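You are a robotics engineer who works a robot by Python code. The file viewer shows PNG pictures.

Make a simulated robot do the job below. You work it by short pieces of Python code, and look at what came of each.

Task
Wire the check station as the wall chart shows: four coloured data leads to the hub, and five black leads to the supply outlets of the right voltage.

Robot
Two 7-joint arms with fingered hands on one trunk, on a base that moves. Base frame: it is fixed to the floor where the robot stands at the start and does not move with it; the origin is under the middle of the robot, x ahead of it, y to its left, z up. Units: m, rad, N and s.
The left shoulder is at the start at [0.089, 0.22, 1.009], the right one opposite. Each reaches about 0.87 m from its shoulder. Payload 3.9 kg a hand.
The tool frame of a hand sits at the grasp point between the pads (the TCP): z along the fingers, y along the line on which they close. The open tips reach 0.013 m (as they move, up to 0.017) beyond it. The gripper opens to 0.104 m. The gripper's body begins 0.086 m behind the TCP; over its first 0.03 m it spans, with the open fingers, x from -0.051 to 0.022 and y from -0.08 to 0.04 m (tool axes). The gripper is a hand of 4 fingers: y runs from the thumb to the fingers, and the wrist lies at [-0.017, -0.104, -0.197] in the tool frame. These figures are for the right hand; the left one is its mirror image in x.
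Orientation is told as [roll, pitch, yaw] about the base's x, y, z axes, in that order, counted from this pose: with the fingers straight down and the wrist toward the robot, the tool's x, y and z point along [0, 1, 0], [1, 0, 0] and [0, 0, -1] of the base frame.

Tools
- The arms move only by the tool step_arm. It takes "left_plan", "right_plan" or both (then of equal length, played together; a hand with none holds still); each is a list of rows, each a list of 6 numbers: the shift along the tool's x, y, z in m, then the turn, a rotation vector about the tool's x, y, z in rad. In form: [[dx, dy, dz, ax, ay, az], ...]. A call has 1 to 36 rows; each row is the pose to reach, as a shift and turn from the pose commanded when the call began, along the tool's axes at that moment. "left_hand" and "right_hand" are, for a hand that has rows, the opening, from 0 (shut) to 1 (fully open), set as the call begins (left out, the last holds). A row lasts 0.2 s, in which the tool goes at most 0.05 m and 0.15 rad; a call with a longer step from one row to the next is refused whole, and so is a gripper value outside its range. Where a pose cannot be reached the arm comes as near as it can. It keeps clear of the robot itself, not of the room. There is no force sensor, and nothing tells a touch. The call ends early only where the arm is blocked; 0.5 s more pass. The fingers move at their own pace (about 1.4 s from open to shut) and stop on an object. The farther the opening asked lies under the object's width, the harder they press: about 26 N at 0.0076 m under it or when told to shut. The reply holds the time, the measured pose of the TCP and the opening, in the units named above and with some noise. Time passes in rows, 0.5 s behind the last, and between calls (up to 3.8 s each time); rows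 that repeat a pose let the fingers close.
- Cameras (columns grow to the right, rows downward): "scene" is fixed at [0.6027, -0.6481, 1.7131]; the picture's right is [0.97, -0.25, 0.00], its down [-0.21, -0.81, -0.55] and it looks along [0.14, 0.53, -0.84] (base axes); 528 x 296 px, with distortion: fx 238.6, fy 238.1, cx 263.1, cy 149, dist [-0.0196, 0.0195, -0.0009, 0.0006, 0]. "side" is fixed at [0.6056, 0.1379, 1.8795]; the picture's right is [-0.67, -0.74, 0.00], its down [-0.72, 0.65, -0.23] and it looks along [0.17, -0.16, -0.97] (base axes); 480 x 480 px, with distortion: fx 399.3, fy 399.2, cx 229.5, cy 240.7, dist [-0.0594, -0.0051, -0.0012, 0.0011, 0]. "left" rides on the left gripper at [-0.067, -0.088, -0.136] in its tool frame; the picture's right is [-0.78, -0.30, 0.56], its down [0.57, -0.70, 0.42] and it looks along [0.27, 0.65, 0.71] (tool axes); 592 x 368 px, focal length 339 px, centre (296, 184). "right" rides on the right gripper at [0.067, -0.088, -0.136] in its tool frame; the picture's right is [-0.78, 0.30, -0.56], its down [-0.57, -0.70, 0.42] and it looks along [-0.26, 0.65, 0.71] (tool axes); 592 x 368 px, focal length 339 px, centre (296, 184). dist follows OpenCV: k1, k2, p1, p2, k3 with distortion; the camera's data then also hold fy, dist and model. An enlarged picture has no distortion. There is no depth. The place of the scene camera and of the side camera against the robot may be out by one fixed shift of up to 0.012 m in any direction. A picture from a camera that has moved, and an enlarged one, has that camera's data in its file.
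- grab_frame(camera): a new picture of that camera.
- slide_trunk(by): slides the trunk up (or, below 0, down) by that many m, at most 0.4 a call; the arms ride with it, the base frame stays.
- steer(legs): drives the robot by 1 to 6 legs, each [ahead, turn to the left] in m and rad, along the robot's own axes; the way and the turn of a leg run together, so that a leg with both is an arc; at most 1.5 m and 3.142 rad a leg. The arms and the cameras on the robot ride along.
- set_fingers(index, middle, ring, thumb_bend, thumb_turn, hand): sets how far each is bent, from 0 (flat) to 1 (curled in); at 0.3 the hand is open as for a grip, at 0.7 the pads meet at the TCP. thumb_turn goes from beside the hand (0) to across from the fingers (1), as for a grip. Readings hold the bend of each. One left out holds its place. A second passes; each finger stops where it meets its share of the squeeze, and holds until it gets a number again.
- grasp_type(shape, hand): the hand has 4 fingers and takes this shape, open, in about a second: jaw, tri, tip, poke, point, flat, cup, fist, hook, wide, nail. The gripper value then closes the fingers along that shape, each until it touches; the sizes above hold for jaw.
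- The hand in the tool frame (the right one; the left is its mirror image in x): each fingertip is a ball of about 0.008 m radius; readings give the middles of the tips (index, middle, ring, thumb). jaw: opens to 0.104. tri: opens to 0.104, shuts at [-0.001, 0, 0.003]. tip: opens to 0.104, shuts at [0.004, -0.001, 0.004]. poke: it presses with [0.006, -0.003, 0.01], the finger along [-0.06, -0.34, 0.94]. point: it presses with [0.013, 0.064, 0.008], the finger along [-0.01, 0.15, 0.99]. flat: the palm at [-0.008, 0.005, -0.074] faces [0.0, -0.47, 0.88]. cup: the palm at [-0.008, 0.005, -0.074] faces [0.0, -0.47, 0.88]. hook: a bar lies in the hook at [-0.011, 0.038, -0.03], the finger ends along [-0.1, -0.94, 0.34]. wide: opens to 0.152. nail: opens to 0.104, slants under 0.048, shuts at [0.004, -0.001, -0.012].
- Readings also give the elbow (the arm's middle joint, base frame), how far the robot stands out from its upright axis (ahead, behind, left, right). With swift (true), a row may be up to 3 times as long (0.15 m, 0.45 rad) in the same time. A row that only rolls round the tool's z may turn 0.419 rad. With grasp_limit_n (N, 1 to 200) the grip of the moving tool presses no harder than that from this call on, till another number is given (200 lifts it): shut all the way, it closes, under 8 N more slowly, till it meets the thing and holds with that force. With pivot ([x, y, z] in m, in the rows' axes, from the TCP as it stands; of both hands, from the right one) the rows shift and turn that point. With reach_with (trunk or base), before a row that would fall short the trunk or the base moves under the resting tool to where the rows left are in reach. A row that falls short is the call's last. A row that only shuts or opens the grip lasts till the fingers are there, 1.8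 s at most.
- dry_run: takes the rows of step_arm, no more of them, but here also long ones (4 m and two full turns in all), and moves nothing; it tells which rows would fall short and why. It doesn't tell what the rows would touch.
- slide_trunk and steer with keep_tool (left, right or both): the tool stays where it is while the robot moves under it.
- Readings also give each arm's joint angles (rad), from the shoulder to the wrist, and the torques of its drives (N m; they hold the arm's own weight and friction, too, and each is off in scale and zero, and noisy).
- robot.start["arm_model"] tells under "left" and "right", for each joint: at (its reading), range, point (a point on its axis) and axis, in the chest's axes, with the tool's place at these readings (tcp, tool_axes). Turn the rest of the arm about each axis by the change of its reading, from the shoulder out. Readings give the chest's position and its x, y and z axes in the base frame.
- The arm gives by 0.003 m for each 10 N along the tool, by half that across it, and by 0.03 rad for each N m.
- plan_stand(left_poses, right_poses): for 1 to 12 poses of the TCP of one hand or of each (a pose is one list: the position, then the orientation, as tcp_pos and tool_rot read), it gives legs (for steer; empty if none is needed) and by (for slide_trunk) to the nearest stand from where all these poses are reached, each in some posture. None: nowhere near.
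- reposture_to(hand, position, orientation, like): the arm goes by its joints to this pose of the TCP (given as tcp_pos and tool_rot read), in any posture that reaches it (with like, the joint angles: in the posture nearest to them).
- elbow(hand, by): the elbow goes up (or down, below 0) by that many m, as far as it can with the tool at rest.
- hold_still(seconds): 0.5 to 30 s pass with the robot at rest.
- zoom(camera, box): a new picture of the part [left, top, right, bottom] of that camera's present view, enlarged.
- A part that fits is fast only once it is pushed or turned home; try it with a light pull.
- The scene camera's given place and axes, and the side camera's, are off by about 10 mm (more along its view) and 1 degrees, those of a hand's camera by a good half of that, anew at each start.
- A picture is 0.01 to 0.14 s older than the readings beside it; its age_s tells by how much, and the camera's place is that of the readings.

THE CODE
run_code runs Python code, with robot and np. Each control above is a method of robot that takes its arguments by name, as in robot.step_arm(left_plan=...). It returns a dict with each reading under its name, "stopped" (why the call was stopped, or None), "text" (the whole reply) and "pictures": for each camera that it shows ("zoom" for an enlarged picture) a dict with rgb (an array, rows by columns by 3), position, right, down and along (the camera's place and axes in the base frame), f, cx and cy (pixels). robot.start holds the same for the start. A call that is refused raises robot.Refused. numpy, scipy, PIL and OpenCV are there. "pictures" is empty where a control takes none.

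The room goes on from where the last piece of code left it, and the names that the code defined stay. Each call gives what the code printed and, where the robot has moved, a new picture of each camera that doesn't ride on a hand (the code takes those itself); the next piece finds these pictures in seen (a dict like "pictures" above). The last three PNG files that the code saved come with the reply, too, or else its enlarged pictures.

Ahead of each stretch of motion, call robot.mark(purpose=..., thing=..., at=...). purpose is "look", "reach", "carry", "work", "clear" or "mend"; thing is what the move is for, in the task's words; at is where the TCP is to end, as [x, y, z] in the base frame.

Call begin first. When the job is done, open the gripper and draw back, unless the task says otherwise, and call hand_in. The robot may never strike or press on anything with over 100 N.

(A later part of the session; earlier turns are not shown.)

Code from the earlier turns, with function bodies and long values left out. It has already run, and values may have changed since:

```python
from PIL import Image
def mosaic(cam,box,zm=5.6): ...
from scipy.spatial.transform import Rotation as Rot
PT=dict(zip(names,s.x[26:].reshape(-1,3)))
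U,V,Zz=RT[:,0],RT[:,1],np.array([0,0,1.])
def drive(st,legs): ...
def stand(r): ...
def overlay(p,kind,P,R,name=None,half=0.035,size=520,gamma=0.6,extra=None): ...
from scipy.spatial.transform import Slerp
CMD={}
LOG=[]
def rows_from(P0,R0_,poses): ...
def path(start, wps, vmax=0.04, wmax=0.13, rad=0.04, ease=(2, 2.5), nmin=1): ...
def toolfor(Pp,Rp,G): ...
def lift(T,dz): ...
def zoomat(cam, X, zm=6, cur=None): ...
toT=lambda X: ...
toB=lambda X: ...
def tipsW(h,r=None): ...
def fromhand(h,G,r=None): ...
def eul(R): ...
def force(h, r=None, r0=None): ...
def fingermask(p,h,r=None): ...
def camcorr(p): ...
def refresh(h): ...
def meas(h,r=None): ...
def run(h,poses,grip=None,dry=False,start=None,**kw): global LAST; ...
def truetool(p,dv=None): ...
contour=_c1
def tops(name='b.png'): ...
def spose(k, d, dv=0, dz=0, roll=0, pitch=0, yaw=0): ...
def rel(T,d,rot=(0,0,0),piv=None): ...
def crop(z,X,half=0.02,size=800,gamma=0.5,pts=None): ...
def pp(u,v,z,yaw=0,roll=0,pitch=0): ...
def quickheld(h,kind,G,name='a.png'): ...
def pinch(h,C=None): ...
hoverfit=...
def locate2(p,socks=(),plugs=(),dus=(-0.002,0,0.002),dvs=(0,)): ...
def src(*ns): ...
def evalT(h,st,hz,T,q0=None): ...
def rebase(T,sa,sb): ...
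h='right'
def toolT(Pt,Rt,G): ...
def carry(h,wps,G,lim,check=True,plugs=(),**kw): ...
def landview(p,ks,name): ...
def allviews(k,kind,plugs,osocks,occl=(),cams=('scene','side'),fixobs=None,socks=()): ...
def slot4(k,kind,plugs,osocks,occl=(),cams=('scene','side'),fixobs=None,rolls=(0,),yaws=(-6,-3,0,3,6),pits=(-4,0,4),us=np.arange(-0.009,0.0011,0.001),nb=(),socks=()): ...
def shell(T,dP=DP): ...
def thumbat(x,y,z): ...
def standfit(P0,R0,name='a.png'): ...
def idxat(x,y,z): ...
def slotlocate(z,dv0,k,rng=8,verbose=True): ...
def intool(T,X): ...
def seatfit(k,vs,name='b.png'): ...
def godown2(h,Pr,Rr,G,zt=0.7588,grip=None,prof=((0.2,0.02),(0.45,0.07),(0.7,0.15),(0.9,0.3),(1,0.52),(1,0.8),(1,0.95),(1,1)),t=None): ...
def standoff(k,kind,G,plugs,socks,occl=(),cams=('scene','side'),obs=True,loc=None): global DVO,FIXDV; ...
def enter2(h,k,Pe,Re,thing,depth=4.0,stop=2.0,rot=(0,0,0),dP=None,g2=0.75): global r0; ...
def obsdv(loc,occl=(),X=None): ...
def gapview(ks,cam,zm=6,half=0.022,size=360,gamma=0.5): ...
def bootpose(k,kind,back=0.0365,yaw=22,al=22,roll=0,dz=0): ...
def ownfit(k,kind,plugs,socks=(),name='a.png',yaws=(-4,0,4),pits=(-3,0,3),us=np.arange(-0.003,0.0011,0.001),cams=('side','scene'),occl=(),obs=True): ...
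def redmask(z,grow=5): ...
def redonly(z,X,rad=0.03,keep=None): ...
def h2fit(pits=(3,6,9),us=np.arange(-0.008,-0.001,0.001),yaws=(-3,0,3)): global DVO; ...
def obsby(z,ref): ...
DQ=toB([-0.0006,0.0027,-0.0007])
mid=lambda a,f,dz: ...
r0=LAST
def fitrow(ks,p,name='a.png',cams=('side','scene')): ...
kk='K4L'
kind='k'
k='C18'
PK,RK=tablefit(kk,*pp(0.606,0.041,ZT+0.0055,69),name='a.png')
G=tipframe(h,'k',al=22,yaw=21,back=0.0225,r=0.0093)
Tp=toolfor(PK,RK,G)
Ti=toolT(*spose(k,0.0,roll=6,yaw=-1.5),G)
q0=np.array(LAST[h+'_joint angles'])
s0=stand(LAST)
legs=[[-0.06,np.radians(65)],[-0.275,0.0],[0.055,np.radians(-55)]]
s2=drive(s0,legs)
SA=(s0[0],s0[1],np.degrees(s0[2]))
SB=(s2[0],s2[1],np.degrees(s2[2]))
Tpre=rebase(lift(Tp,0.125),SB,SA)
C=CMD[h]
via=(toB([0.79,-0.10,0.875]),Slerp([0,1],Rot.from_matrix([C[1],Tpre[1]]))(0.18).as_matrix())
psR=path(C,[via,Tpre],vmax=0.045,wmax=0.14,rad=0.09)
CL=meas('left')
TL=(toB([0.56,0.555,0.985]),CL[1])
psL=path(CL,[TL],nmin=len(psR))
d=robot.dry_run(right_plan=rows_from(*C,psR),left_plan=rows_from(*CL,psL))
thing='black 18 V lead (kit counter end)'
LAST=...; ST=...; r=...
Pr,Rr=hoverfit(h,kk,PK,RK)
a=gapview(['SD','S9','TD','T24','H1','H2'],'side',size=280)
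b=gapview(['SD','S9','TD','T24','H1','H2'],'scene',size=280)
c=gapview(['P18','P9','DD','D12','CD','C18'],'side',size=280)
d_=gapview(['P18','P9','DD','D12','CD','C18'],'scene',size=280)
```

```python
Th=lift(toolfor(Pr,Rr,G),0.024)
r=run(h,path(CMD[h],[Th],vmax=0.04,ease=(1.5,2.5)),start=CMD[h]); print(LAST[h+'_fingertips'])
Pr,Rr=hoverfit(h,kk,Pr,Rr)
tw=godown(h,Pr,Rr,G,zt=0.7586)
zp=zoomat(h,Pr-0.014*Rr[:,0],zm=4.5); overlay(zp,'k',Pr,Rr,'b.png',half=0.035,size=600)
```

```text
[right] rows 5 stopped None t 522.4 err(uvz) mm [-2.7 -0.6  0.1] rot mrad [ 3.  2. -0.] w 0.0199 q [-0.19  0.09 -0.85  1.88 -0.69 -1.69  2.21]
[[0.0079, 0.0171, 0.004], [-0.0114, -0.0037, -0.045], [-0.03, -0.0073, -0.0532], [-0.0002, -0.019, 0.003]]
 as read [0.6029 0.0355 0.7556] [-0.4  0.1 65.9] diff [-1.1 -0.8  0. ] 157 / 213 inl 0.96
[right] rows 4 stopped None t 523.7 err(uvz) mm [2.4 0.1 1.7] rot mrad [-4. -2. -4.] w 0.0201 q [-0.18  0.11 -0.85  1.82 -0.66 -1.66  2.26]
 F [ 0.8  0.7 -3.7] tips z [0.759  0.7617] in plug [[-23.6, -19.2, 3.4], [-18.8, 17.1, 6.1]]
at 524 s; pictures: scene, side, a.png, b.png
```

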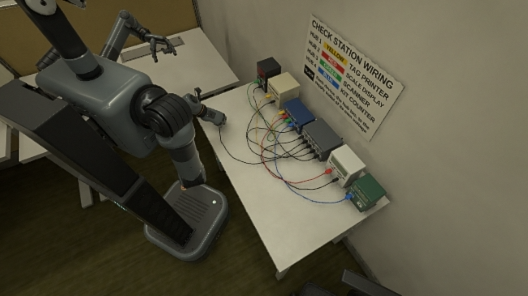

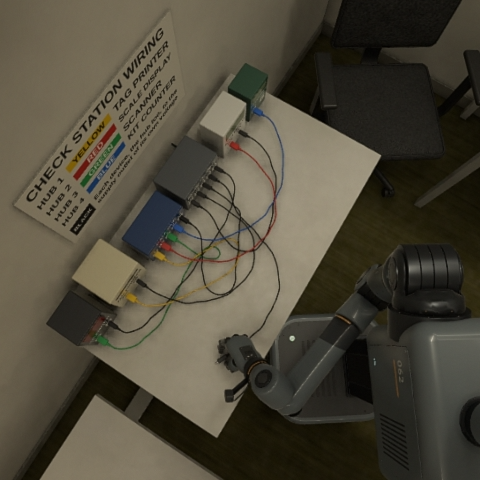

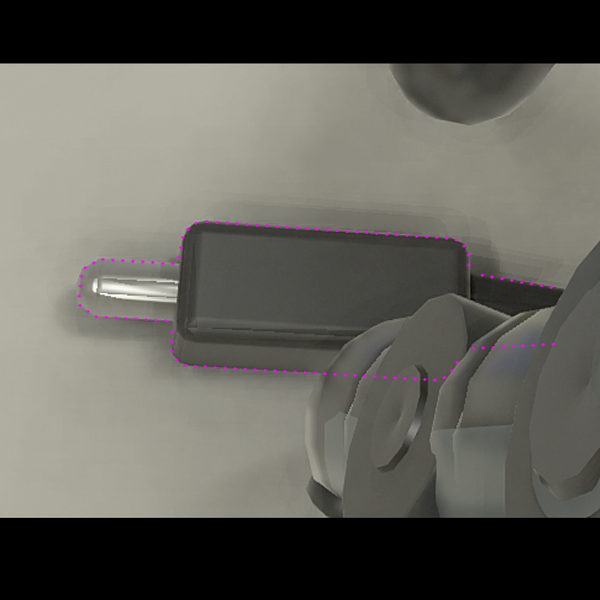

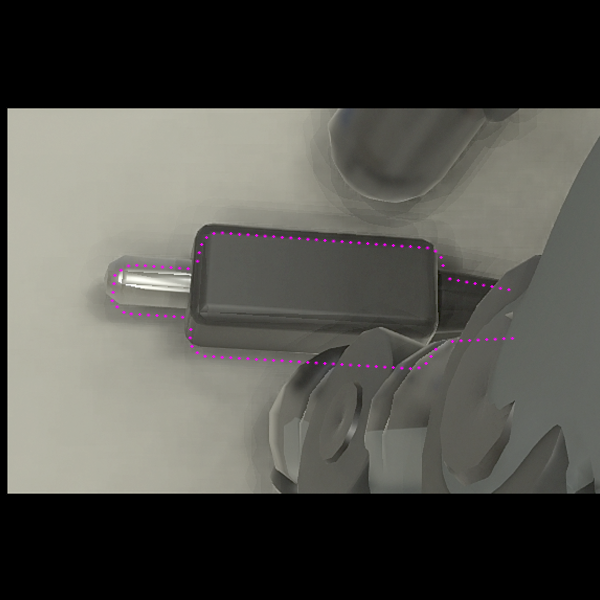

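```python
for i,r_ in enumerate(LOG):
    try:
        tw_=tipsW('right',r_)[[0,3]]
        if tw_[:,2].min()<0.763 and r_['right_shape']=='tip': print(i,r_['clock'],np.round(tw_[:,2],4),r_['right_width'],r_['right_fingertips'][0],r_['right_fingertips'][3])
    except Exception as e: pass
print(eul(meas(h)[1]@G[1]),toT(meas(h)[0]-CMD[h][0]))
```

```text
0 17.5 [0.7558 0.7689] 0.0981 [0.0119, 0.058, 0.0031] [-0.0004, -0.0604, 0.001]
1 18.8 [0.7558 0.7689] 0.0981 [0.0119, 0.058, 0.0031] [-0.0004, -0.0604, 0.001]
2 19.9 [0.7558 0.7689] 0.0981 [0.0119, 0.058, 0.0031] [-0.0004, -0.0604, 0.001]
3 21.0 [0.7558 0.7689] 0.0981 [0.0119, 0.058, 0.0031] [-0.0004, -0.0604, 0.001]
4 22.4 [0.7558 0.7689] 0.0981 [0.0119, 0.058, 0.0031] [-0.0004, -0.0604, 0.001]
5 23.6 [0.7558 0.7689] 0.0981 [0.0119, 0.058, 0.0031] [-0.0004, -0.0604, 0.001]
6 24.3 [0.7558 0.7689] 0.0981 [0.0119, 0.058, 0.0031] [-0.0004, -0.0604, 0.001]
7 25.8 [0.7558 0.7689] 0.0981 [0.0119, 0.058, 0.0031] [-0.0004, -0.0604, 0.001]
8 27.6 [0.7558 0.7689] 0.0981 [0.0119, 0.058, 0.0031] [-0.0004, -0.0604, 0.001]
9 30.3 [0.7558 0.7689] 0.0981 [0.0119, 0.058, 0.0031] [-0.0004, -0.0604, 0.001]
10 31.8 [0.7558 0.7689] 0.0981 [0.0119, 0.058, 0.0031] [-0.0004, -0.0604, 0.001]
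11 32.5 [0.7558 0.7689] 0.0981 [0.0119, 0.058, 0.0031] [-0.0004, -0.0604, 0.001]
12 33.2 [0.7558 0.7689] 0.0981 [0.0119, 0.058, 0.0031] [-0.0004, -0.0604, 0.001]
13 34.6 [0.7558 0.7689] 0.0981 [0.0119, 0.058, 0.0031] [-0.0004, -0.0604, 0.001]
14 39.7 [0.7558 0.7689] 0.0981 [0.0119, 0.058, 0.0031] [-0.0004, -0.0604, 0.001]
19 48.8 [0.7589 0.7628] 0.0253 [0.0093, 0.0194, 0.0042] [0.0006, -0.0224, 0.0026]
30 63.3 [0.7402 0.7439] 0.0253 [0.0093, 0.0194, 0.0042] [0.0006, -0.0224, 0.0026]
31 64.0 [0.7408 0.7446] 0.0253 [0.0093, 0.0194, 0.0042] [0.0006, -0.0224, 0.0026]
49 101.1 [0.7401 0.7436] 0.0253 [0.0093, 0.0194, 0.0042] [0.0006, -0.0224, 0.0026]
50 101.8 [0.7401 0.7436] 0.0253 [0.0093, 0.0194, 0.0042] [0.0006, -0.0224, 0.0026]
57 116.3 [0.7609 0.764 ] 0.0253 [0.0093, 0.0194, 0.0042] [0.0006, -0.0224, 0.0026]
58 117.4 [0.7406 0.7438] 0.0253 [0.0093, 0.0194, 0.0042] [0.0006, -0.0224, 0.0026]
59 118.1 [0.7406 0.7435] 0.0253 [0.0093, 0.0194, 0.0042] [0.0006, -0.0224, 0.0026]
60 118.8 [0.7409 0.7437] 0.0253 [0.0093, 0.0194, 0.0042] [0.0006, -0.0224, 0.0026]
68 135.1 [0.7607 0.7644] 0.0253 [0.0093, 0.0194, 0.0042] [0.0006, -0.0224, 0.0026]
69 136.3 [0.74   0.7441] 0.0253 [0.0093, 0.0194, 0.0042] [0.0006, -0.0224, 0.0026]
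70 137.2 [0.7398 0.7439] 0.0253 [0.0093, 0.0194, 0.0042] [0.0006, -0.0224, 0.0026]
78 152.3 [0.7396 0.7459] 0.0253 [0.0093, 0.0194, 0.0042] [0.0006, -0.0224, 0.0026]
79 153.8 [0.7394 0.7456] 0.0253 [0.0093, 0.0194, 0.0042] [0.0006, -0.0224, 0.0026]
86 168.2 [0.7604 0.7644] 0.0253 [0.0093, 0.0194, 0.0042] [0.0006, -0.0224, 0.0026]
87 169.5 [0.7398 0.7438] 0.0253 [0.0093, 0.0194, 0.0042] [0.0006, -0.0224, 0.0026]
88 170.4 [0.74   0.7441] 0.0253 [0.0093, 0.0194, 0.0042] [0.0006, -0.0224, 0.0026]
96 186.9 [0.7388 0.7443] 0.0253 [0.0093, 0.0194, 0.0042] [0.0006, -0.0224, 0.0026]
97 188.4 [0.7391 0.7446] 0.0253 [0.0093, 0.0194, 0.0042] [0.0006, -0.0224, 0.0026]
100 194.8 [0.7589 0.7628] 0.0253 [0.0093, 0.0194, 0.0042] [0.0006, -0.0224, 0.0026]
105 204.0 [0.7624 0.767 ] 0.0253 [0.0093, 0.0194, 0.0042] [0.0006, -0.0224, 0.0026]
106 205.2 [0.7395 0.7438] 0.0253 [0.0093, 0.0194, 0.0042] [0.0006, -0.0224, 0.0026]
107 205.9 [0.7392 0.7435] 0.0253 [0.0093, 0.0194, 0.0042] [0.0006, -0.0224, 0.0026]
120 231.2 [0.7597 0.7623] 0.0234 [0.0078, 0.0177, 0.003] [-0.0004, -0.0198, 0.0024]
122 246.1 [0.7595 0.7609] 0.0235 [0.0074, 0.0167, 0.0037] [-0.0004, -0.0198, 0.0024]
123 247.4 [0.7592 0.7609] 0.0087 [0.0082, 0.0099, 0.0044] [-0.0013, -0.0128, 0.002]
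133 266.2 [0.7596 0.7599] 0.0281 [0.0091, 0.0198, 0.0036] [0.0, -0.0221, 0.0035]
134 266.8 [0.7592 0.7604] 0.0173 [0.0081, 0.0175, 0.0041] [0.0009, -0.016, 0.0028]
155 324.1 [0.7589 0.7652] 0.0246 [0.0078, 0.019, 0.005] [0.0001, -0.0219, 0.0028]
156 324.7 [0.759  0.7603] 0.029 [0.0095, 0.0192, 0.0038] [0.0001, -0.0219, 0.0028]
157 326.0 [0.7595 0.7606] 0.0175 [0.0082, 0.0141, 0.0035] [0.0002, -0.0144, 0.0018]
163 337.3 [0.7592 0.761 ] 0.0205 [0.008, 0.0162, 0.0043] [-0.0007, -0.0184, 0.003]
164 338.4 [0.7583 0.7597] 0.0098 [0.0083, 0.01, 0.0042] [-0.0002, -0.0134, 0.0021]
173 357.0 [0.7592 0.7618] 0.0247 [0.0079, 0.017, 0.0041] [0.0001, -0.021, 0.0025]
174 358.5 [0.7587 0.7606] 0.0135 [0.0083, 0.0137, 0.0041] [0.0, -0.0128, 0.002]
194 393.3 [0.7578 0.7614] 0.0159 [0.0085, 0.018, 0.0054] [-0.0003, -0.0197, 0.003]
195 394.6 [0.7591 0.7589] 0.0045 [0.0076, 0.0095, 0.0041] [-0.0021, -0.0112, 0.0033]
217 437.2 [0.7589 0.7613] 0.0186 [0.0073, 0.0078, 0.0025] [-0.0001, -0.0146, 0.0003]
218 438.3 [0.7594 0.7597] 0.0153 [0.0081, 0.0087, 0.0022] [-0.0003, -0.013, 0.0019]
272 523.7 [0.759  0.7617] 0.0201 [0.0077, 0.0168, 0.0039] [-0.0002, -0.019, 0.003]
[-0.2  0.2 65.7] [0.0024 0.0001 0.0017]
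at 524 s; pictures: none, as the robot has not moved
```

```python
C=CMD[h]; pi_=tipsW(h)[0]; Rr_=Rot.from_rotvec(Rr[:,0]*np.radians(-2.0)).as_matrix(); C1=(pi_+Rr_@(C[0]-pi_),Rr_@C[1])
r=run(h,[C1],grip=0,start=C,grasp_limit_n=10); print(np.round((tipsW(h)[[0,3]]-Pr)@Rr*1e3,1).tolist(),tipsW(h)[[0,3],2])
robot.mark(purpose='carry',thing=thing,at=[float(x) for x in Ti[0]])
r=run(h,[lift(C1,d) for d in (0.004,0.011,0.019,0.027,0.034)],start=C1)
G0=G; G=quickheld(h,kind,G0); P_,R_=fromhand(h,G); print(toT(P_),eul(R_),np.round((tipsW(h)[[0,3]]-P_)@R_*1e3,1).tolist())
```

```text
[right] rows 1 stopped None t 524.4 err(uvz) mm [ 2.  -0.8  2.4] rot mrad [-3. -6.  1.] w 0.0043 q [-0.17  0.12 -0.87  1.8  -0.7  -1.66  2.28]
[[-21.4, -14.3, 4.0], [-21.5, 11.1, 4.8]] [0.7596 0.7604]
[right] rows 5 stopped None t 525.8 err(uvz) mm [0.2 0.3 0.3] rot mrad [-4. -1.  2.] w 0.0073 q [-0.17  0.11 -0.88  1.88 -0.7  -1.73  2.22]
 plug true [0.6012 0.0359 0.7884] [ 1.6 -0.3 69.8] n 130 / 219 inl 0.99 sd [ 0.2  0.1  0.5 19.6 17.2  8.2] | shift in hand [-0.6  1.9  0. ] [ 3.8 -0.5  3.7] | read->true [ 0. -0.  0.]
[ 0.0209 -0.0085  0.015 ]
[0.6012 0.0359 0.7884] [ 1.6 -0.3 69.8] [[-21.9, -10.8, 4.2], [-20.3, 12.5, 4.5]]
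at 526 s; pictures: scene, side, a.png
```

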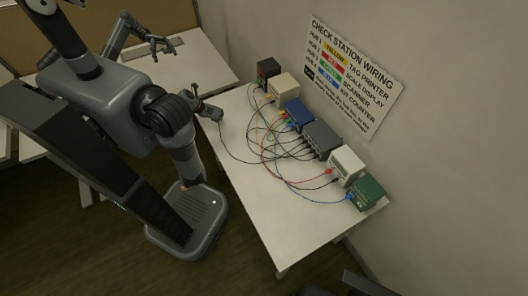

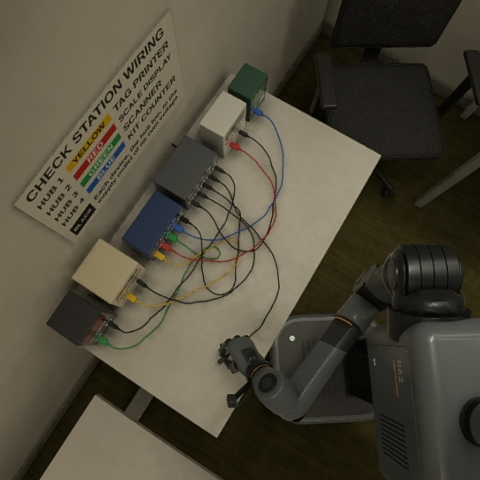

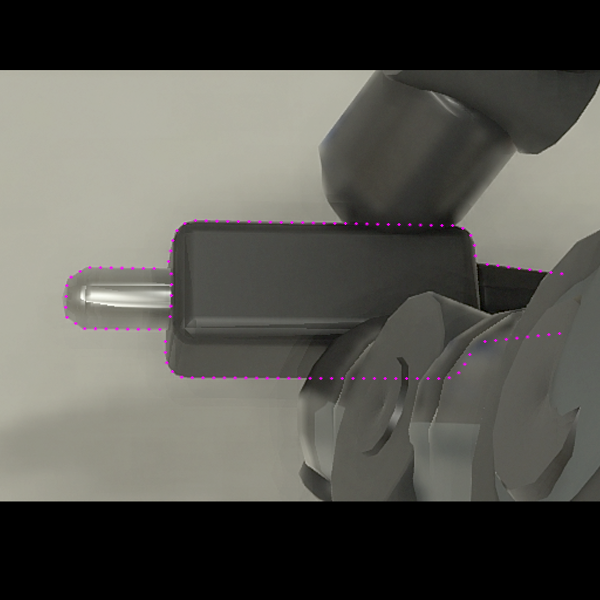

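```python
DP=toB([-0.0008,0.002,-0.0005])
def tryw(wps):
    ps=path(CMD[h],[toolT(*w,G) for w in wps],vmax=0.04,wmax=0.13,rad=0.12); q=np.array(LAST[h+'_joint angles'])
    for T in ps[::2]:
        q,e,m,el=evalT(h,ST,1.22,T,q); print(np.round(toT(T[0]),3),round(e,4),'min margin %.2f j%d'%(m.min(),m.argmin()),np.round(q,2),np.round(el,2))
    return ps
wps=[pp(0.665,-0.10,0.845,45),pp(0.70,-0.33,0.855,15),pp(0.655,-0.56,0.835,-8),pp(0.70,-0.685,0.815,-10,roll=4),pp(0.835,-0.697,0.794,-2,roll=8),spose(k,0.017,roll=8,yaw=-1.0)]
ps=tryw(wps); d=run(h,ps,dry=True,start=CMD[h]); print(len(ps),d['text'][:300])
```

```text
[0.594 0.003 0.797] 0.0 min margin 0.35 j5 [-0.27  0.   -0.8   1.88 -0.82 -1.66  2.14] [ 0.33 -0.31  0.94]
[ 0.619 -0.055  0.823] 0.0 min margin 0.28 j5 [-0.34 -0.02 -0.69  2.   -0.88 -1.73  2.13] [ 0.31 -0.31  0.94]
[ 0.645 -0.123  0.849] 0.0 min margin 0.21 j5 [-0.39 -0.06 -0.56  2.11 -0.92 -1.8   2.11] [ 0.3  -0.31  0.94]
[ 0.656 -0.199  0.855] 0.0 min margin 0.20 j5 [-0.46 -0.07 -0.41  2.21 -0.89 -1.8   2.12] [ 0.29 -0.32  0.95]
[ 0.667 -0.276  0.858] 0.0 min margin 0.20 j5 [-0.5  -0.08 -0.21  2.27 -0.83 -1.8   2.11] [ 0.28 -0.33  0.95]
[ 0.671 -0.352  0.859] 0.0 min margin 0.21 j5 [-0.51 -0.11  0.01  2.29 -0.75 -1.79  2.1 ] [ 0.28 -0.33  0.95]
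[ 0.656 -0.428  0.853] 0.0 min margin 0.21 j3 [-0.56 -0.13  0.21  2.31 -0.64 -1.74  2.09] [ 0.27 -0.33  0.96]
[ 0.641 -0.504  0.846] 0.0 min margin 0.23 j1 [-0.52 -0.17  0.47  2.26 -0.56 -1.68  2.03] [ 0.27 -0.32  0.96]
[ 0.639 -0.579  0.838] 0.0 min margin 0.21 j1 [-0.32 -0.19  0.83  2.13 -0.52 -1.59  1.86] [ 0.31 -0.3   0.94]
[ 0.664 -0.65   0.826] 0.0 min margin 0.33 j1 [ 0.03 -0.07  1.26  1.88 -0.56 -1.46  1.57] [ 0.41 -0.29  0.93]
[ 0.719 -0.686  0.814] 0.0 min margin 0.53 j1 [ 0.28  0.13  1.48  1.59 -0.66 -1.33  1.41] [ 0.5  -0.3   0.95]
[ 0.795 -0.695  0.803] 0.0 min margin 0.73 j1 [ 0.38  0.33  1.49  1.28 -0.7  -1.25  1.41] [ 0.55 -0.32  0.98]
[ 0.855 -0.696  0.797] 0.0 min margin 0.81 j5 [ 0.41  0.48  1.41  1.   -0.71 -1.2   1.53] [ 0.58 -0.35  1.  ]
26 every row is in reach
right fingertips at the last pose, as now bent (base frame): [[1.025, -0.45, 0.794], [0.99, -0.44, 0.845], [0.97, -0.435, 0.847], [1.021, -0.426, 0.798]]
at 526 s; pictures: scene, side
```

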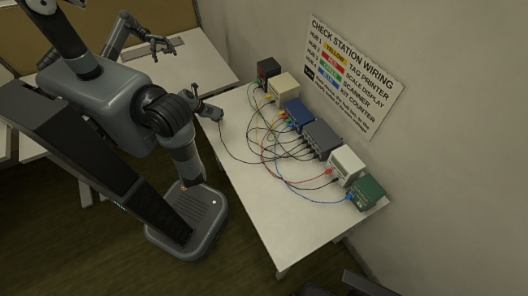

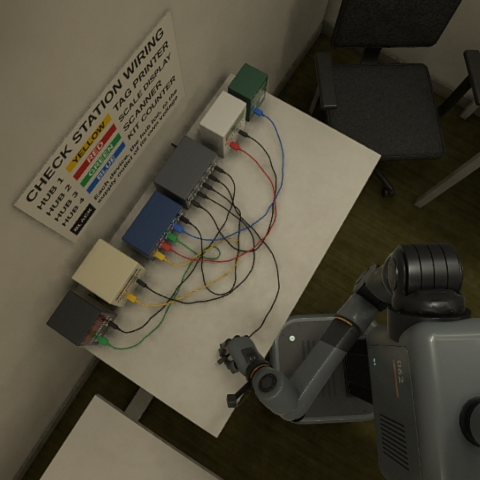

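```python
wps1=[pp(0.665,-0.10,0.845,45),pp(0.70,-0.33,0.855,15),pp(0.665,-0.56,0.835,-6),pp(0.735,-0.68,0.815,-8,roll=4)]
ps=path(CMD[h],[toolT(*w,G) for w in wps1],vmax=0.04,wmax=0.13,rad=0.12)
r=run(h,ps,grip=0,start=CMD[h],grasp_limit_n=13)
G=quickheld(h,kind,G); P_,R_=fromhand(h,G); print(toT(P_),eul(R_),np.round((tipsW(h)[[0,3]]-P_)@R_*1e3,1).tolist()); tops()
```

```text
[right] rows 21 stopped None t 530.5 err(uvz) mm [0.9 0.5 0.6] rot mrad [-4.  3. -0.] w 0.0073 q [-0.55  0.42  0.68  1.78  0.06 -1.58  2.19]
 plug true [ 0.7369 -0.6841  0.8166] [  3.5  -1.2 -14. ] n 129 / 215 inl 1.00 sd [ 0.   0.2  0.6 20.5 19.7  9.7] | shift in hand [ 0.6 -2.5  0.8] [-0.3 -1.8 -5.9] | read->true [ 0.  0. -0.]
[ 0.0226 -0.0065  0.0147]
[ 0.7369 -0.6841  0.8166] [  3.5  -1.2 -14. ] [[-21.4, -10.6, 4.1], [-21.9, 12.8, 2.5]]
at 531 s; pictures: scene, side, a.png, b.png
```

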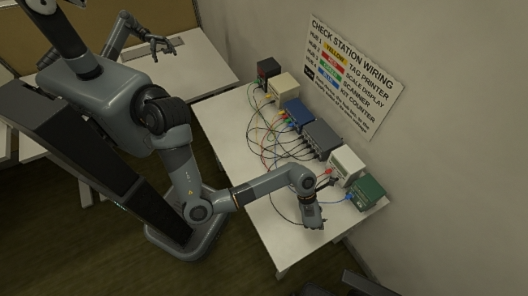

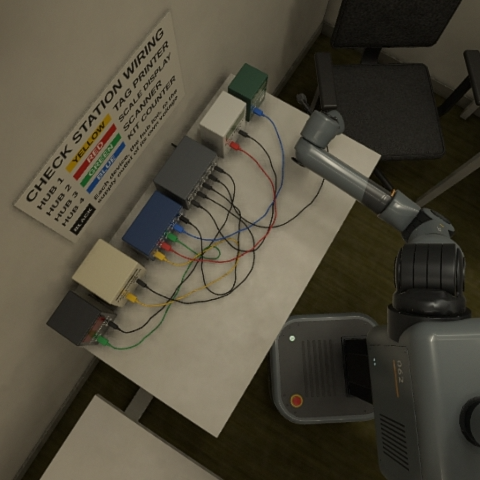

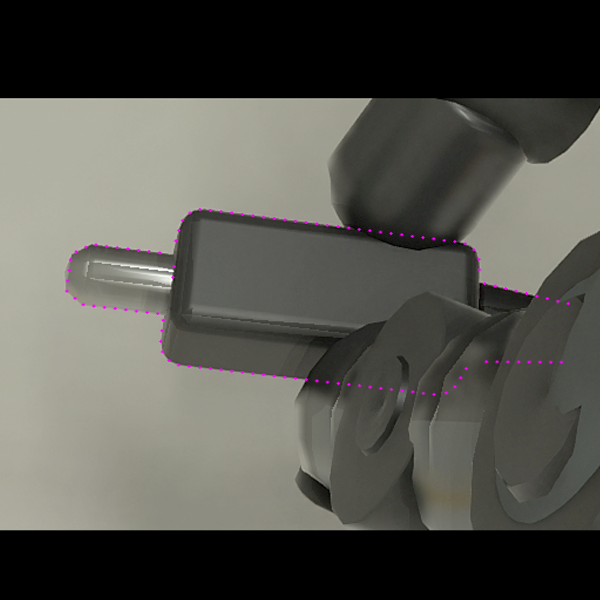

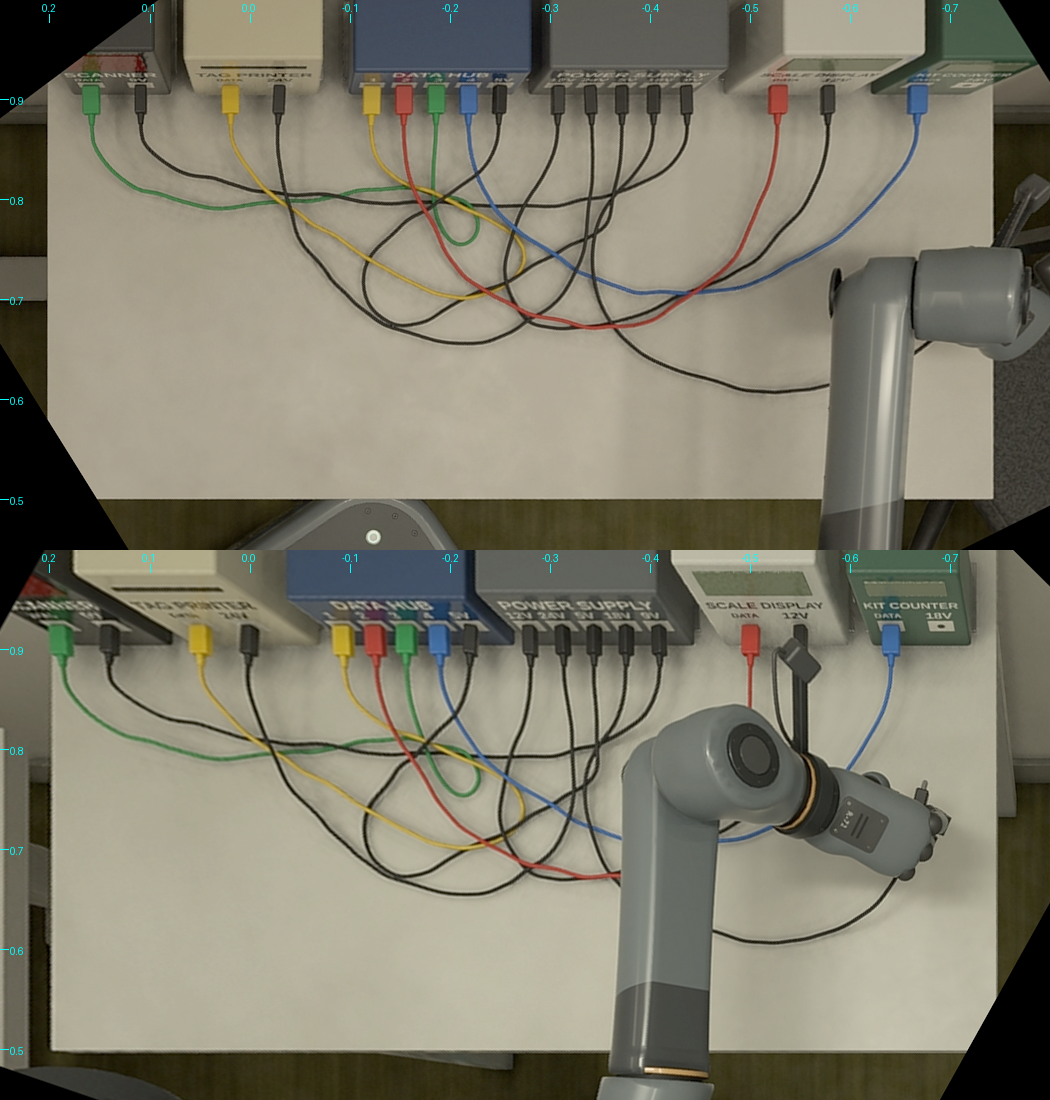

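```python
ps=carry(h,[pp(0.83,-0.696,0.795,-1,roll=8),spose(k,0.018,roll=8,yaw=0.5)],G,14,plugs=['CD'],vmax=0.035,wmax=0.13,rad=0.06)
Tend=toolT(*spose(k,0.0,roll=8,yaw=0),G); print('at home',room(h,Tend,DP,plugs=['CD'])); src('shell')
```

```text
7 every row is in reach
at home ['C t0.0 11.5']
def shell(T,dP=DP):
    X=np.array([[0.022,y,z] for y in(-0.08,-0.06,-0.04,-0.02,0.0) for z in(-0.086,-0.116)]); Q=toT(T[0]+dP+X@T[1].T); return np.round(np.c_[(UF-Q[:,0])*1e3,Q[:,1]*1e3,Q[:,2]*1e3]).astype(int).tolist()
at 531 s; pictures: scene, side
```

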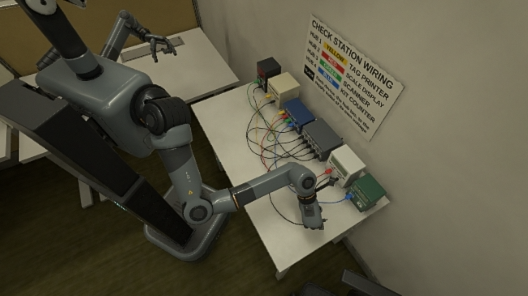

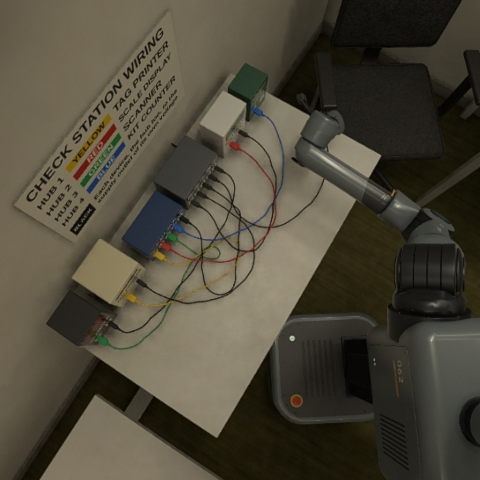

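```python
print(shell(Tend,DP))
r=run(h,ps,start=CMD[h])
Ps,Rs,vs,dP=standoff(k,kind,G,['D_CD','K_D12','D_DD'],[],occl=(),cams=('scene','side'),obs=False)
print(eul(Rs))
```

```text
[[13, -635, 898], [23, -637, 926], [19, -654, 895], [29, -656, 923], [25, -672, 891], [35, -675, 919], [31, -691, 887], [41, -693, 915], [37, -710, 883], [47, -712, 911]]
[right] rows 7 stopped None t 532.5 err(uvz) mm [ 0.2  0.2 -0. ] rot mrad [-2.  4.  1.] w 0.0062 q [-0.2   0.77  0.55  1.15  0.25 -1.31  1.95]
 by readings [-8.8  0.2 -0.2]
 locate2 score 198 dv [-1.6  2.9 -0.9 -1.   0.5 -3. ] sd at plug [0.1  0.11 0.4 ] start [2. 0.]
 dP [ 0.001   0.0033 -0.0008]
 plug true [ 0.8893 -0.6927  0.7892] [7.3 0.1 1.5] n 130 / 218 inl 0.97 sd [ 0.   0.2  0.6 19.8 19.2  9.2] | shift in hand [ 0.1  0.7 -0.3] [-0.7 -0.1  0.9] | read->true [ 1.   3.3 -0.9]
 own [-6.9  2.5 -0.7]
 slot scene [9.26 0.5  0.5 ] 20
 slot side [15.74 -0.25  0.75] 20
 stereo [ 0.8893 -0.6927  0.7892] [7.3 0.3 1.4] tip [ 0.8983 -0.6925  0.7891] n 149 inl 0.95 sd [ 0.   0.1  0.4 17.4 16.   7.9]
 TIP [-6.9  2.5 -0.8] tips in plug [[-21.6, -11.1, 4.3], [-21.8, 12.3, 3.0]]
[7.3 0.3 1.4]
at 533 s; pictures: scene, side, b.png, a.png
```

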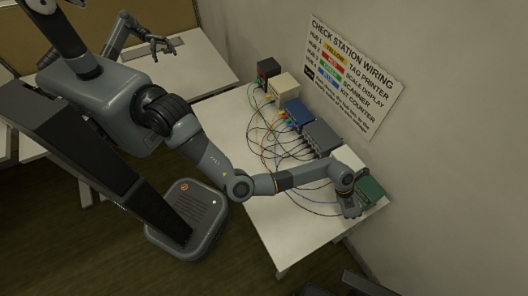

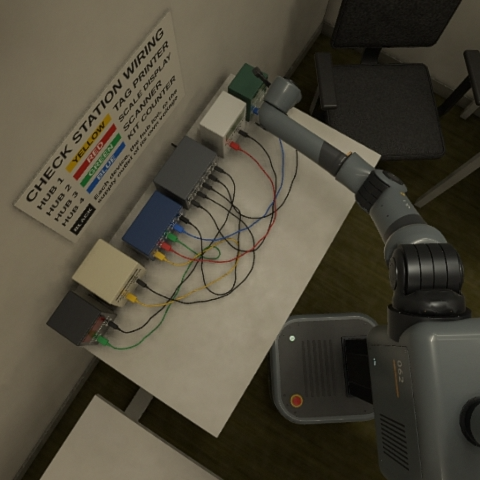

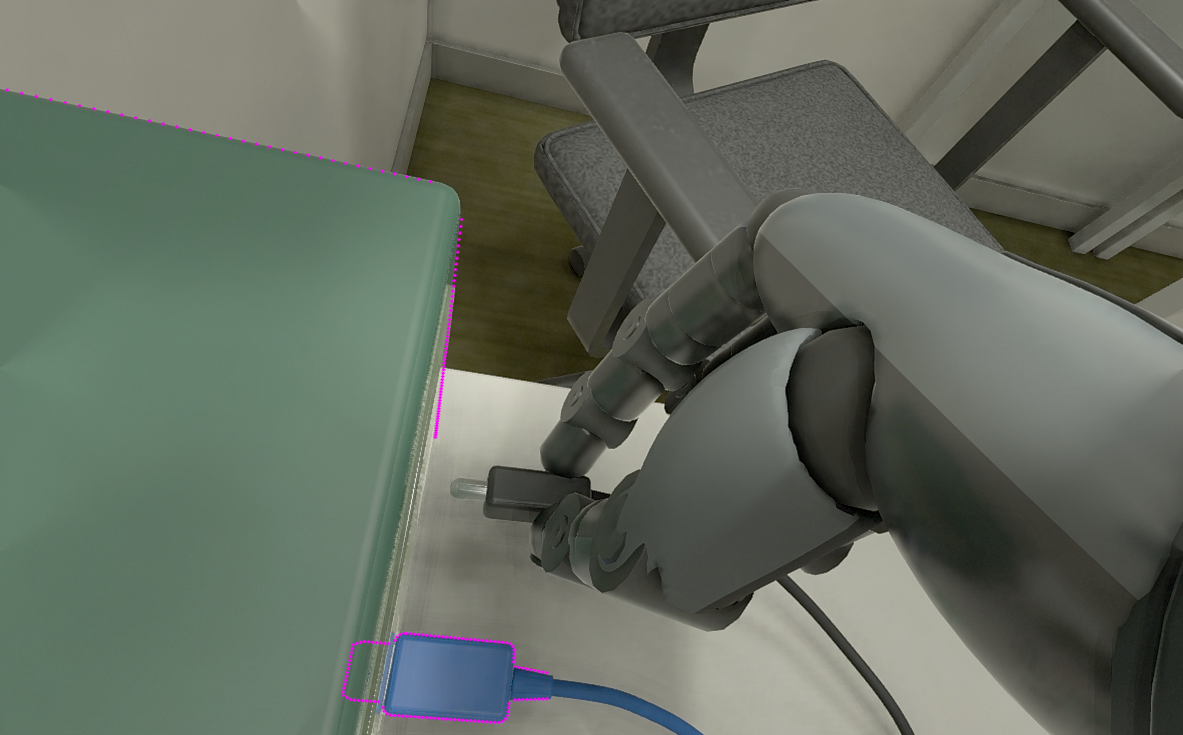

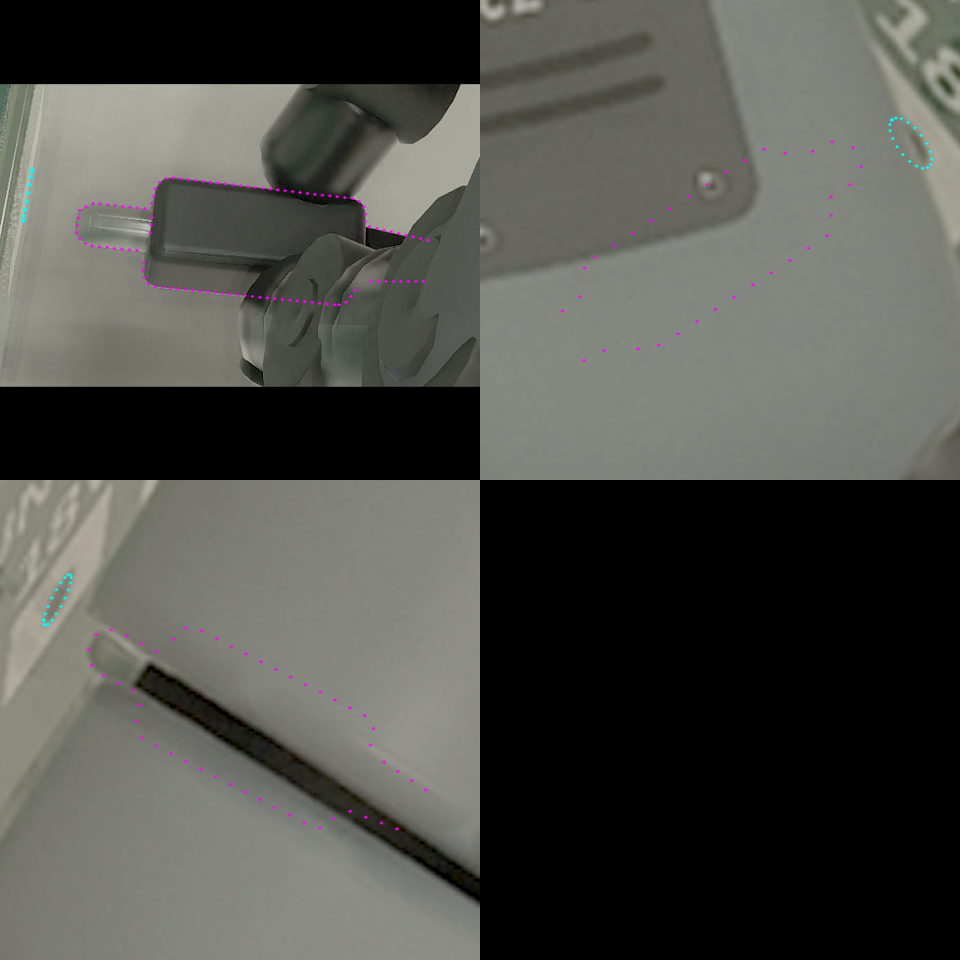

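```python
BUSY={'C18'}
Pe,Re=enter2(h,k,Ps,Rs,thing,depth=4,rot=(0,0,-1.4),dP=dP)
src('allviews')
Pn,Rn=slot4(k,kind,['D_CD','K_D12','D_DD'],[],cams=('side',),fixobs=False,rolls=(7,),yaws=(-3,0,3),pits=(-4,0,4),us=np.arange(-0.009,-0.002,0.001),nb=['CD'])
```

```text
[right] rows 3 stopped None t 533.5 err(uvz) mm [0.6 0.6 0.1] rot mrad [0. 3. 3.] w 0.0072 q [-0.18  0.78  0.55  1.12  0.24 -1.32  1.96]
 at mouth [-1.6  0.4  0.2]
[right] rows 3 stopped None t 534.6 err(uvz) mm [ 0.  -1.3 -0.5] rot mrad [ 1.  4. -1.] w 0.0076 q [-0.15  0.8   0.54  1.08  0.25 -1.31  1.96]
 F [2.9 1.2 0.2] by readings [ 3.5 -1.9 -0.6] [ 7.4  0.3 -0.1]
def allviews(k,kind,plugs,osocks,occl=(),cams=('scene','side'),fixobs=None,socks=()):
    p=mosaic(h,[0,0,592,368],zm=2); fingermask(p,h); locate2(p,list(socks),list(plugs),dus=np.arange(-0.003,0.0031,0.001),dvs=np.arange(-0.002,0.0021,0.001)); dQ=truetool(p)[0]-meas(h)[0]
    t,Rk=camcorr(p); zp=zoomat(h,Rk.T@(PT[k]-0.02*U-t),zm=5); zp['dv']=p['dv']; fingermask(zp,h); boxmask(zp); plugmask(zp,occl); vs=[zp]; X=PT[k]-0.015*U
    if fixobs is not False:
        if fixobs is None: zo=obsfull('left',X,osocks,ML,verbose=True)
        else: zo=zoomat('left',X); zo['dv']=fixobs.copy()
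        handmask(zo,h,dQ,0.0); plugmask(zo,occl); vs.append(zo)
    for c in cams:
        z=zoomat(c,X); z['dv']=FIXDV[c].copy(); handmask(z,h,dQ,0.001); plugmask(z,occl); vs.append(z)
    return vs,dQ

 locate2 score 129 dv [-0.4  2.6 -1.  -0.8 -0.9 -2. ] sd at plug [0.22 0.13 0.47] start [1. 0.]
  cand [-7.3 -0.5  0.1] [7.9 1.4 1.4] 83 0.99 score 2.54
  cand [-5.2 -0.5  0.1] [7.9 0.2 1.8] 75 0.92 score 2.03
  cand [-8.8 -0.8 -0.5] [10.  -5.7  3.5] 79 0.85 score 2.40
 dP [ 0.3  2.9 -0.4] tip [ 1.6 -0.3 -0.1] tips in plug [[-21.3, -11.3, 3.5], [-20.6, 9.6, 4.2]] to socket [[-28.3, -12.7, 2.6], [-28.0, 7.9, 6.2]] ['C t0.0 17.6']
at 535 s; pictures: scene, side, a.png
```

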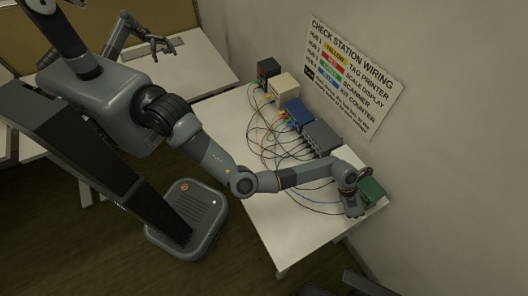

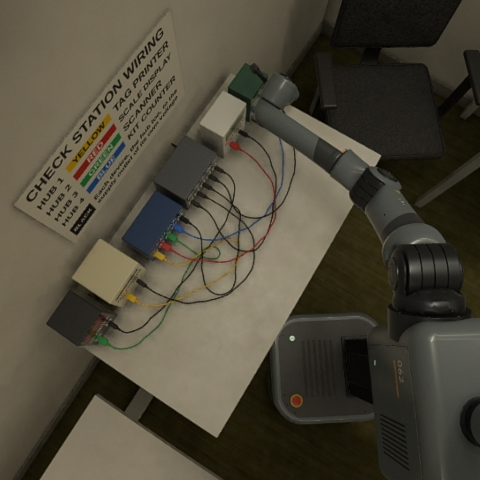

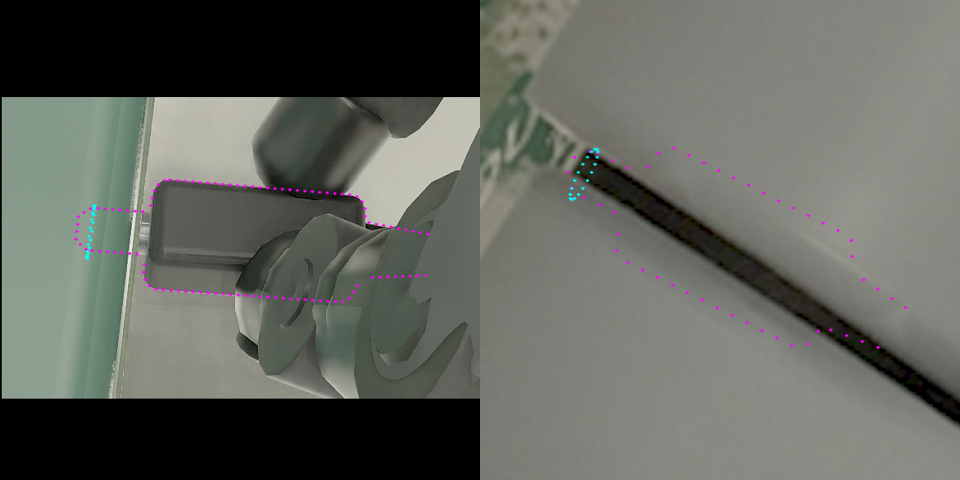

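```python
robot.mark(purpose='work',thing=thing,at=[float(x) for x in rel(CMD[h],[9,2,0])[0]])
r=press2(h,du=9,dv0=0.9,dv=1.2,dz=0,yaw=-3.5,lim=19)
Pn,Rn=slot4(k,kind,['D_CD','K_D12','D_DD'],[],cams=(),fixobs=False,rolls=(7,),yaws=(-3,0,3),pits=(-4,0,4),us=np.arange(-0.007,0.0005,0.001),nb=['CD'])
```

```text
[right] rows 5 stopped None t 536.1 err(uvz) mm [-3.3 -1.8  1.9] rot mrad [-7.  6. -7.] w 0.0064 q [-0.1   0.81  0.51  1.02  0.22 -1.34  2.02]
 F [11.3  5.9 -1.4] tips [[ 0.8829 -0.7096  0.796 ]
 [ 0.8787 -0.6907  0.7983]] [0.0089, 0.0088, 0.0041] [-0.002, -0.0072, 0.0015]
 locate2 score 124 dv [-0.5  2.4  0.4 -0.4 -0.  -1.4] sd at plug [0.22 0.15 0.48] start [ 1. -1.]
  cand [-5.9 -1.   0.2] [6.1 0.5 4.4] 23 1.0 score 0.51
  cand [-5.9 -1.   0.2] [6.1 0.5 4.4] 23 1.0 score 0.51
  cand [-5.9 -1.   0.2] [6.1 0.5 4.4] 23 1.0 score 0.51
 dP [ 0.1  2.1 -1.5] tip [ 3.1 -0.3  0.1] tips in plug [[-17.3, -9.8, 5.3], [-20.0, 9.5, 5.5]] to socket [[-22.3, -12.6, 4.6], [-26.5, 6.3, 6.8]] ['C i0.0 15.5']
at 536 s; pictures: scene, side, a.png
```

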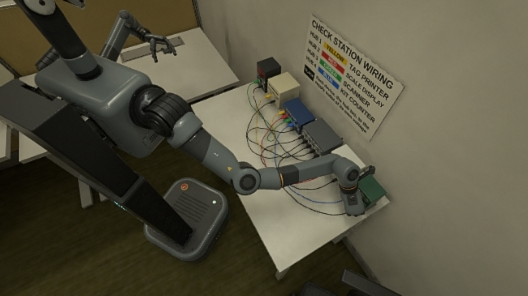

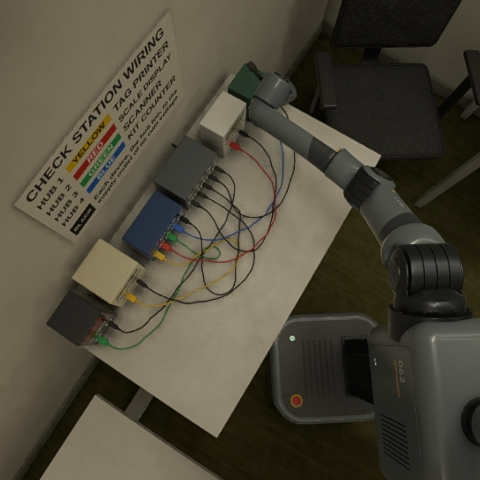

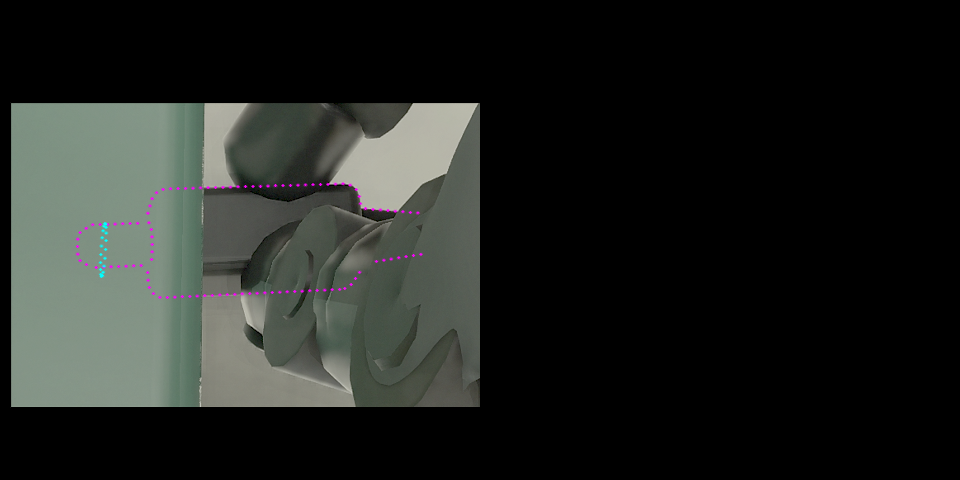

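```python
C=CMD[h]; piv=pinch(h)
st=[([0.3,1.3,-1.2],0.3),([1.8,2.3,-2.0],0.6),([4.2,2.8,-2.3],0.9),([6.5,3.1,-2.6],1),([8.0,3.2,-2.7],1)]
r=run(h,[rel(C,d_,(0,0,-2*f),piv) for d_,f in st],start=C); print(' F',force(h,r,r0),LAST[h+'_fingertips'][0],LAST[h+'_fingertips'][3])
Pn,Rn=slot4(k,kind,['D_CD','K_D12','D_DD'],[],cams=('scene','side'),fixobs=False,rolls=(7,),yaws=(-3,0,3),pits=(-4,0,4),us=np.arange(-0.007,0.0005,0.001),nb=['CD'])
```

```text
[right] rows 5 stopped None t 537.6 err(uvz) mm [-5.5 -3.8  0. ] rot mrad [-7.  6. -5.] w 0.0071 q [-0.05  0.82  0.5   0.97  0.21 -1.33  2.05]
 F [15.3  6.2 -1.6] [0.0089, 0.0088, 0.0041] [-0.002, -0.0072, 0.0015]
 locate2 score 108 dv [ 0.4  2.6 -1.9  0.7 -2.  -0.9] sd at plug [0.17 0.11 0.28] start [1. 0.]
  cand [-5.3 -0.2 -0.7] [ 7.6 -5.9  1. ] 14 0.93 score 0.42
  cand [2.1 0.1 0. ] [ 7.4  0.5 -0.5] 5 1.0 score 0.18
  cand [0.  0.1 0.1] [ 7.4  0.8 -0.9] 10 1.0 score 0.33
 dP [0.3 3.1 0.6] tip [ 3.6 -0.   0.2] tips in plug [[-11.2, -9.4, 5.2], [-14.2, 9.9, 5.2]] to socket [[-16.7, -10.4, 2.0], [-20.3, 8.7, 4.3]] ['C t0.0 9.8']
at 538 s; pictures: scene, side, a.png
```

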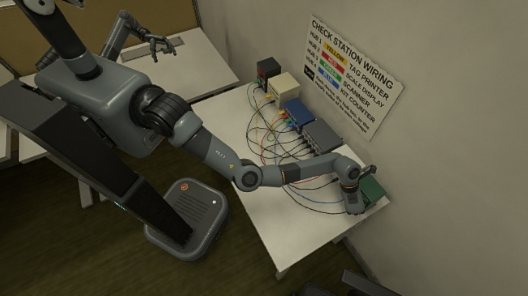

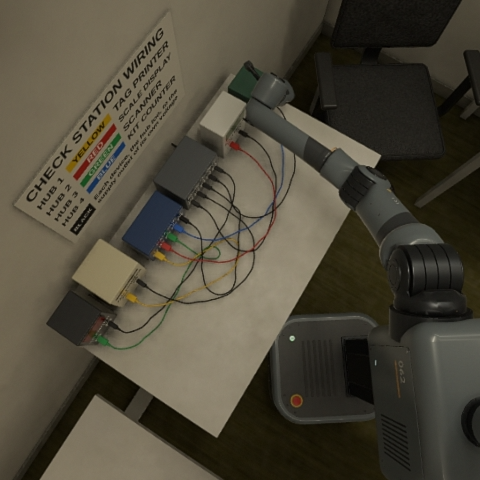

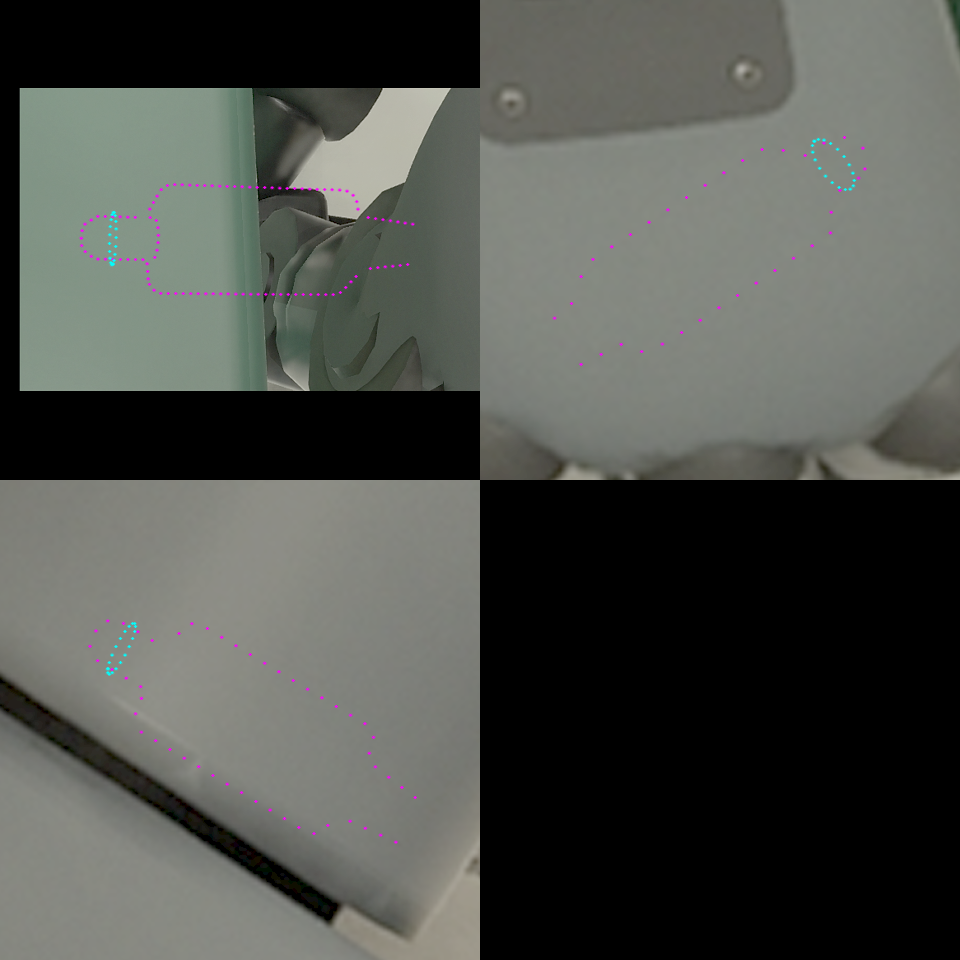

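```python
def rearview(name='a.png'):
    p=mosaic(h,[0,0,592,368],zm=2); fingermask(p,h); locate2(p,[],['D_CD','K_D12','D_DD'],dus=np.arange(-0.003,0.0031,0.001),dvs=np.arange(-0.002,0.0021,0.001)); dQ=truetool(p)[0]-meas(h)[0]
    t,Rk=camcorr(p); zp=zoomat(h,Rk.T@(PT[k]-0.024*U-t),zm=6); zp['dv']=p['dv']; landview(p,['D_CD'],'b.png')
    Ph,Rh=spose(k,0.0,roll=7,yaw=0)
    Image.fromarray(crop(zp,PT[k]-0.024*U,0.016,900,gamma=0.4,pts=contour(zp,'k',Ph,Rh)[0][:,4:6])).save(name); print(toT(dQ),np.round(toT(tipsW(h)[[0,3]]+dQ-PT[k])*1e3,1).tolist()); return p,zp
p,zp=rearview()
```

```text
locate2 score 108 dv [ 0.3  2.6 -1.9  0.8 -1.6 -0.6] sd at plug [0.17 0.11 0.28] start [1. 0.]
[0.0003 0.0031 0.0006] [[-16.7, -10.4, 2.0], [-20.3, 8.7, 4.3]]
at 538 s; pictures: b.png, a.png
```

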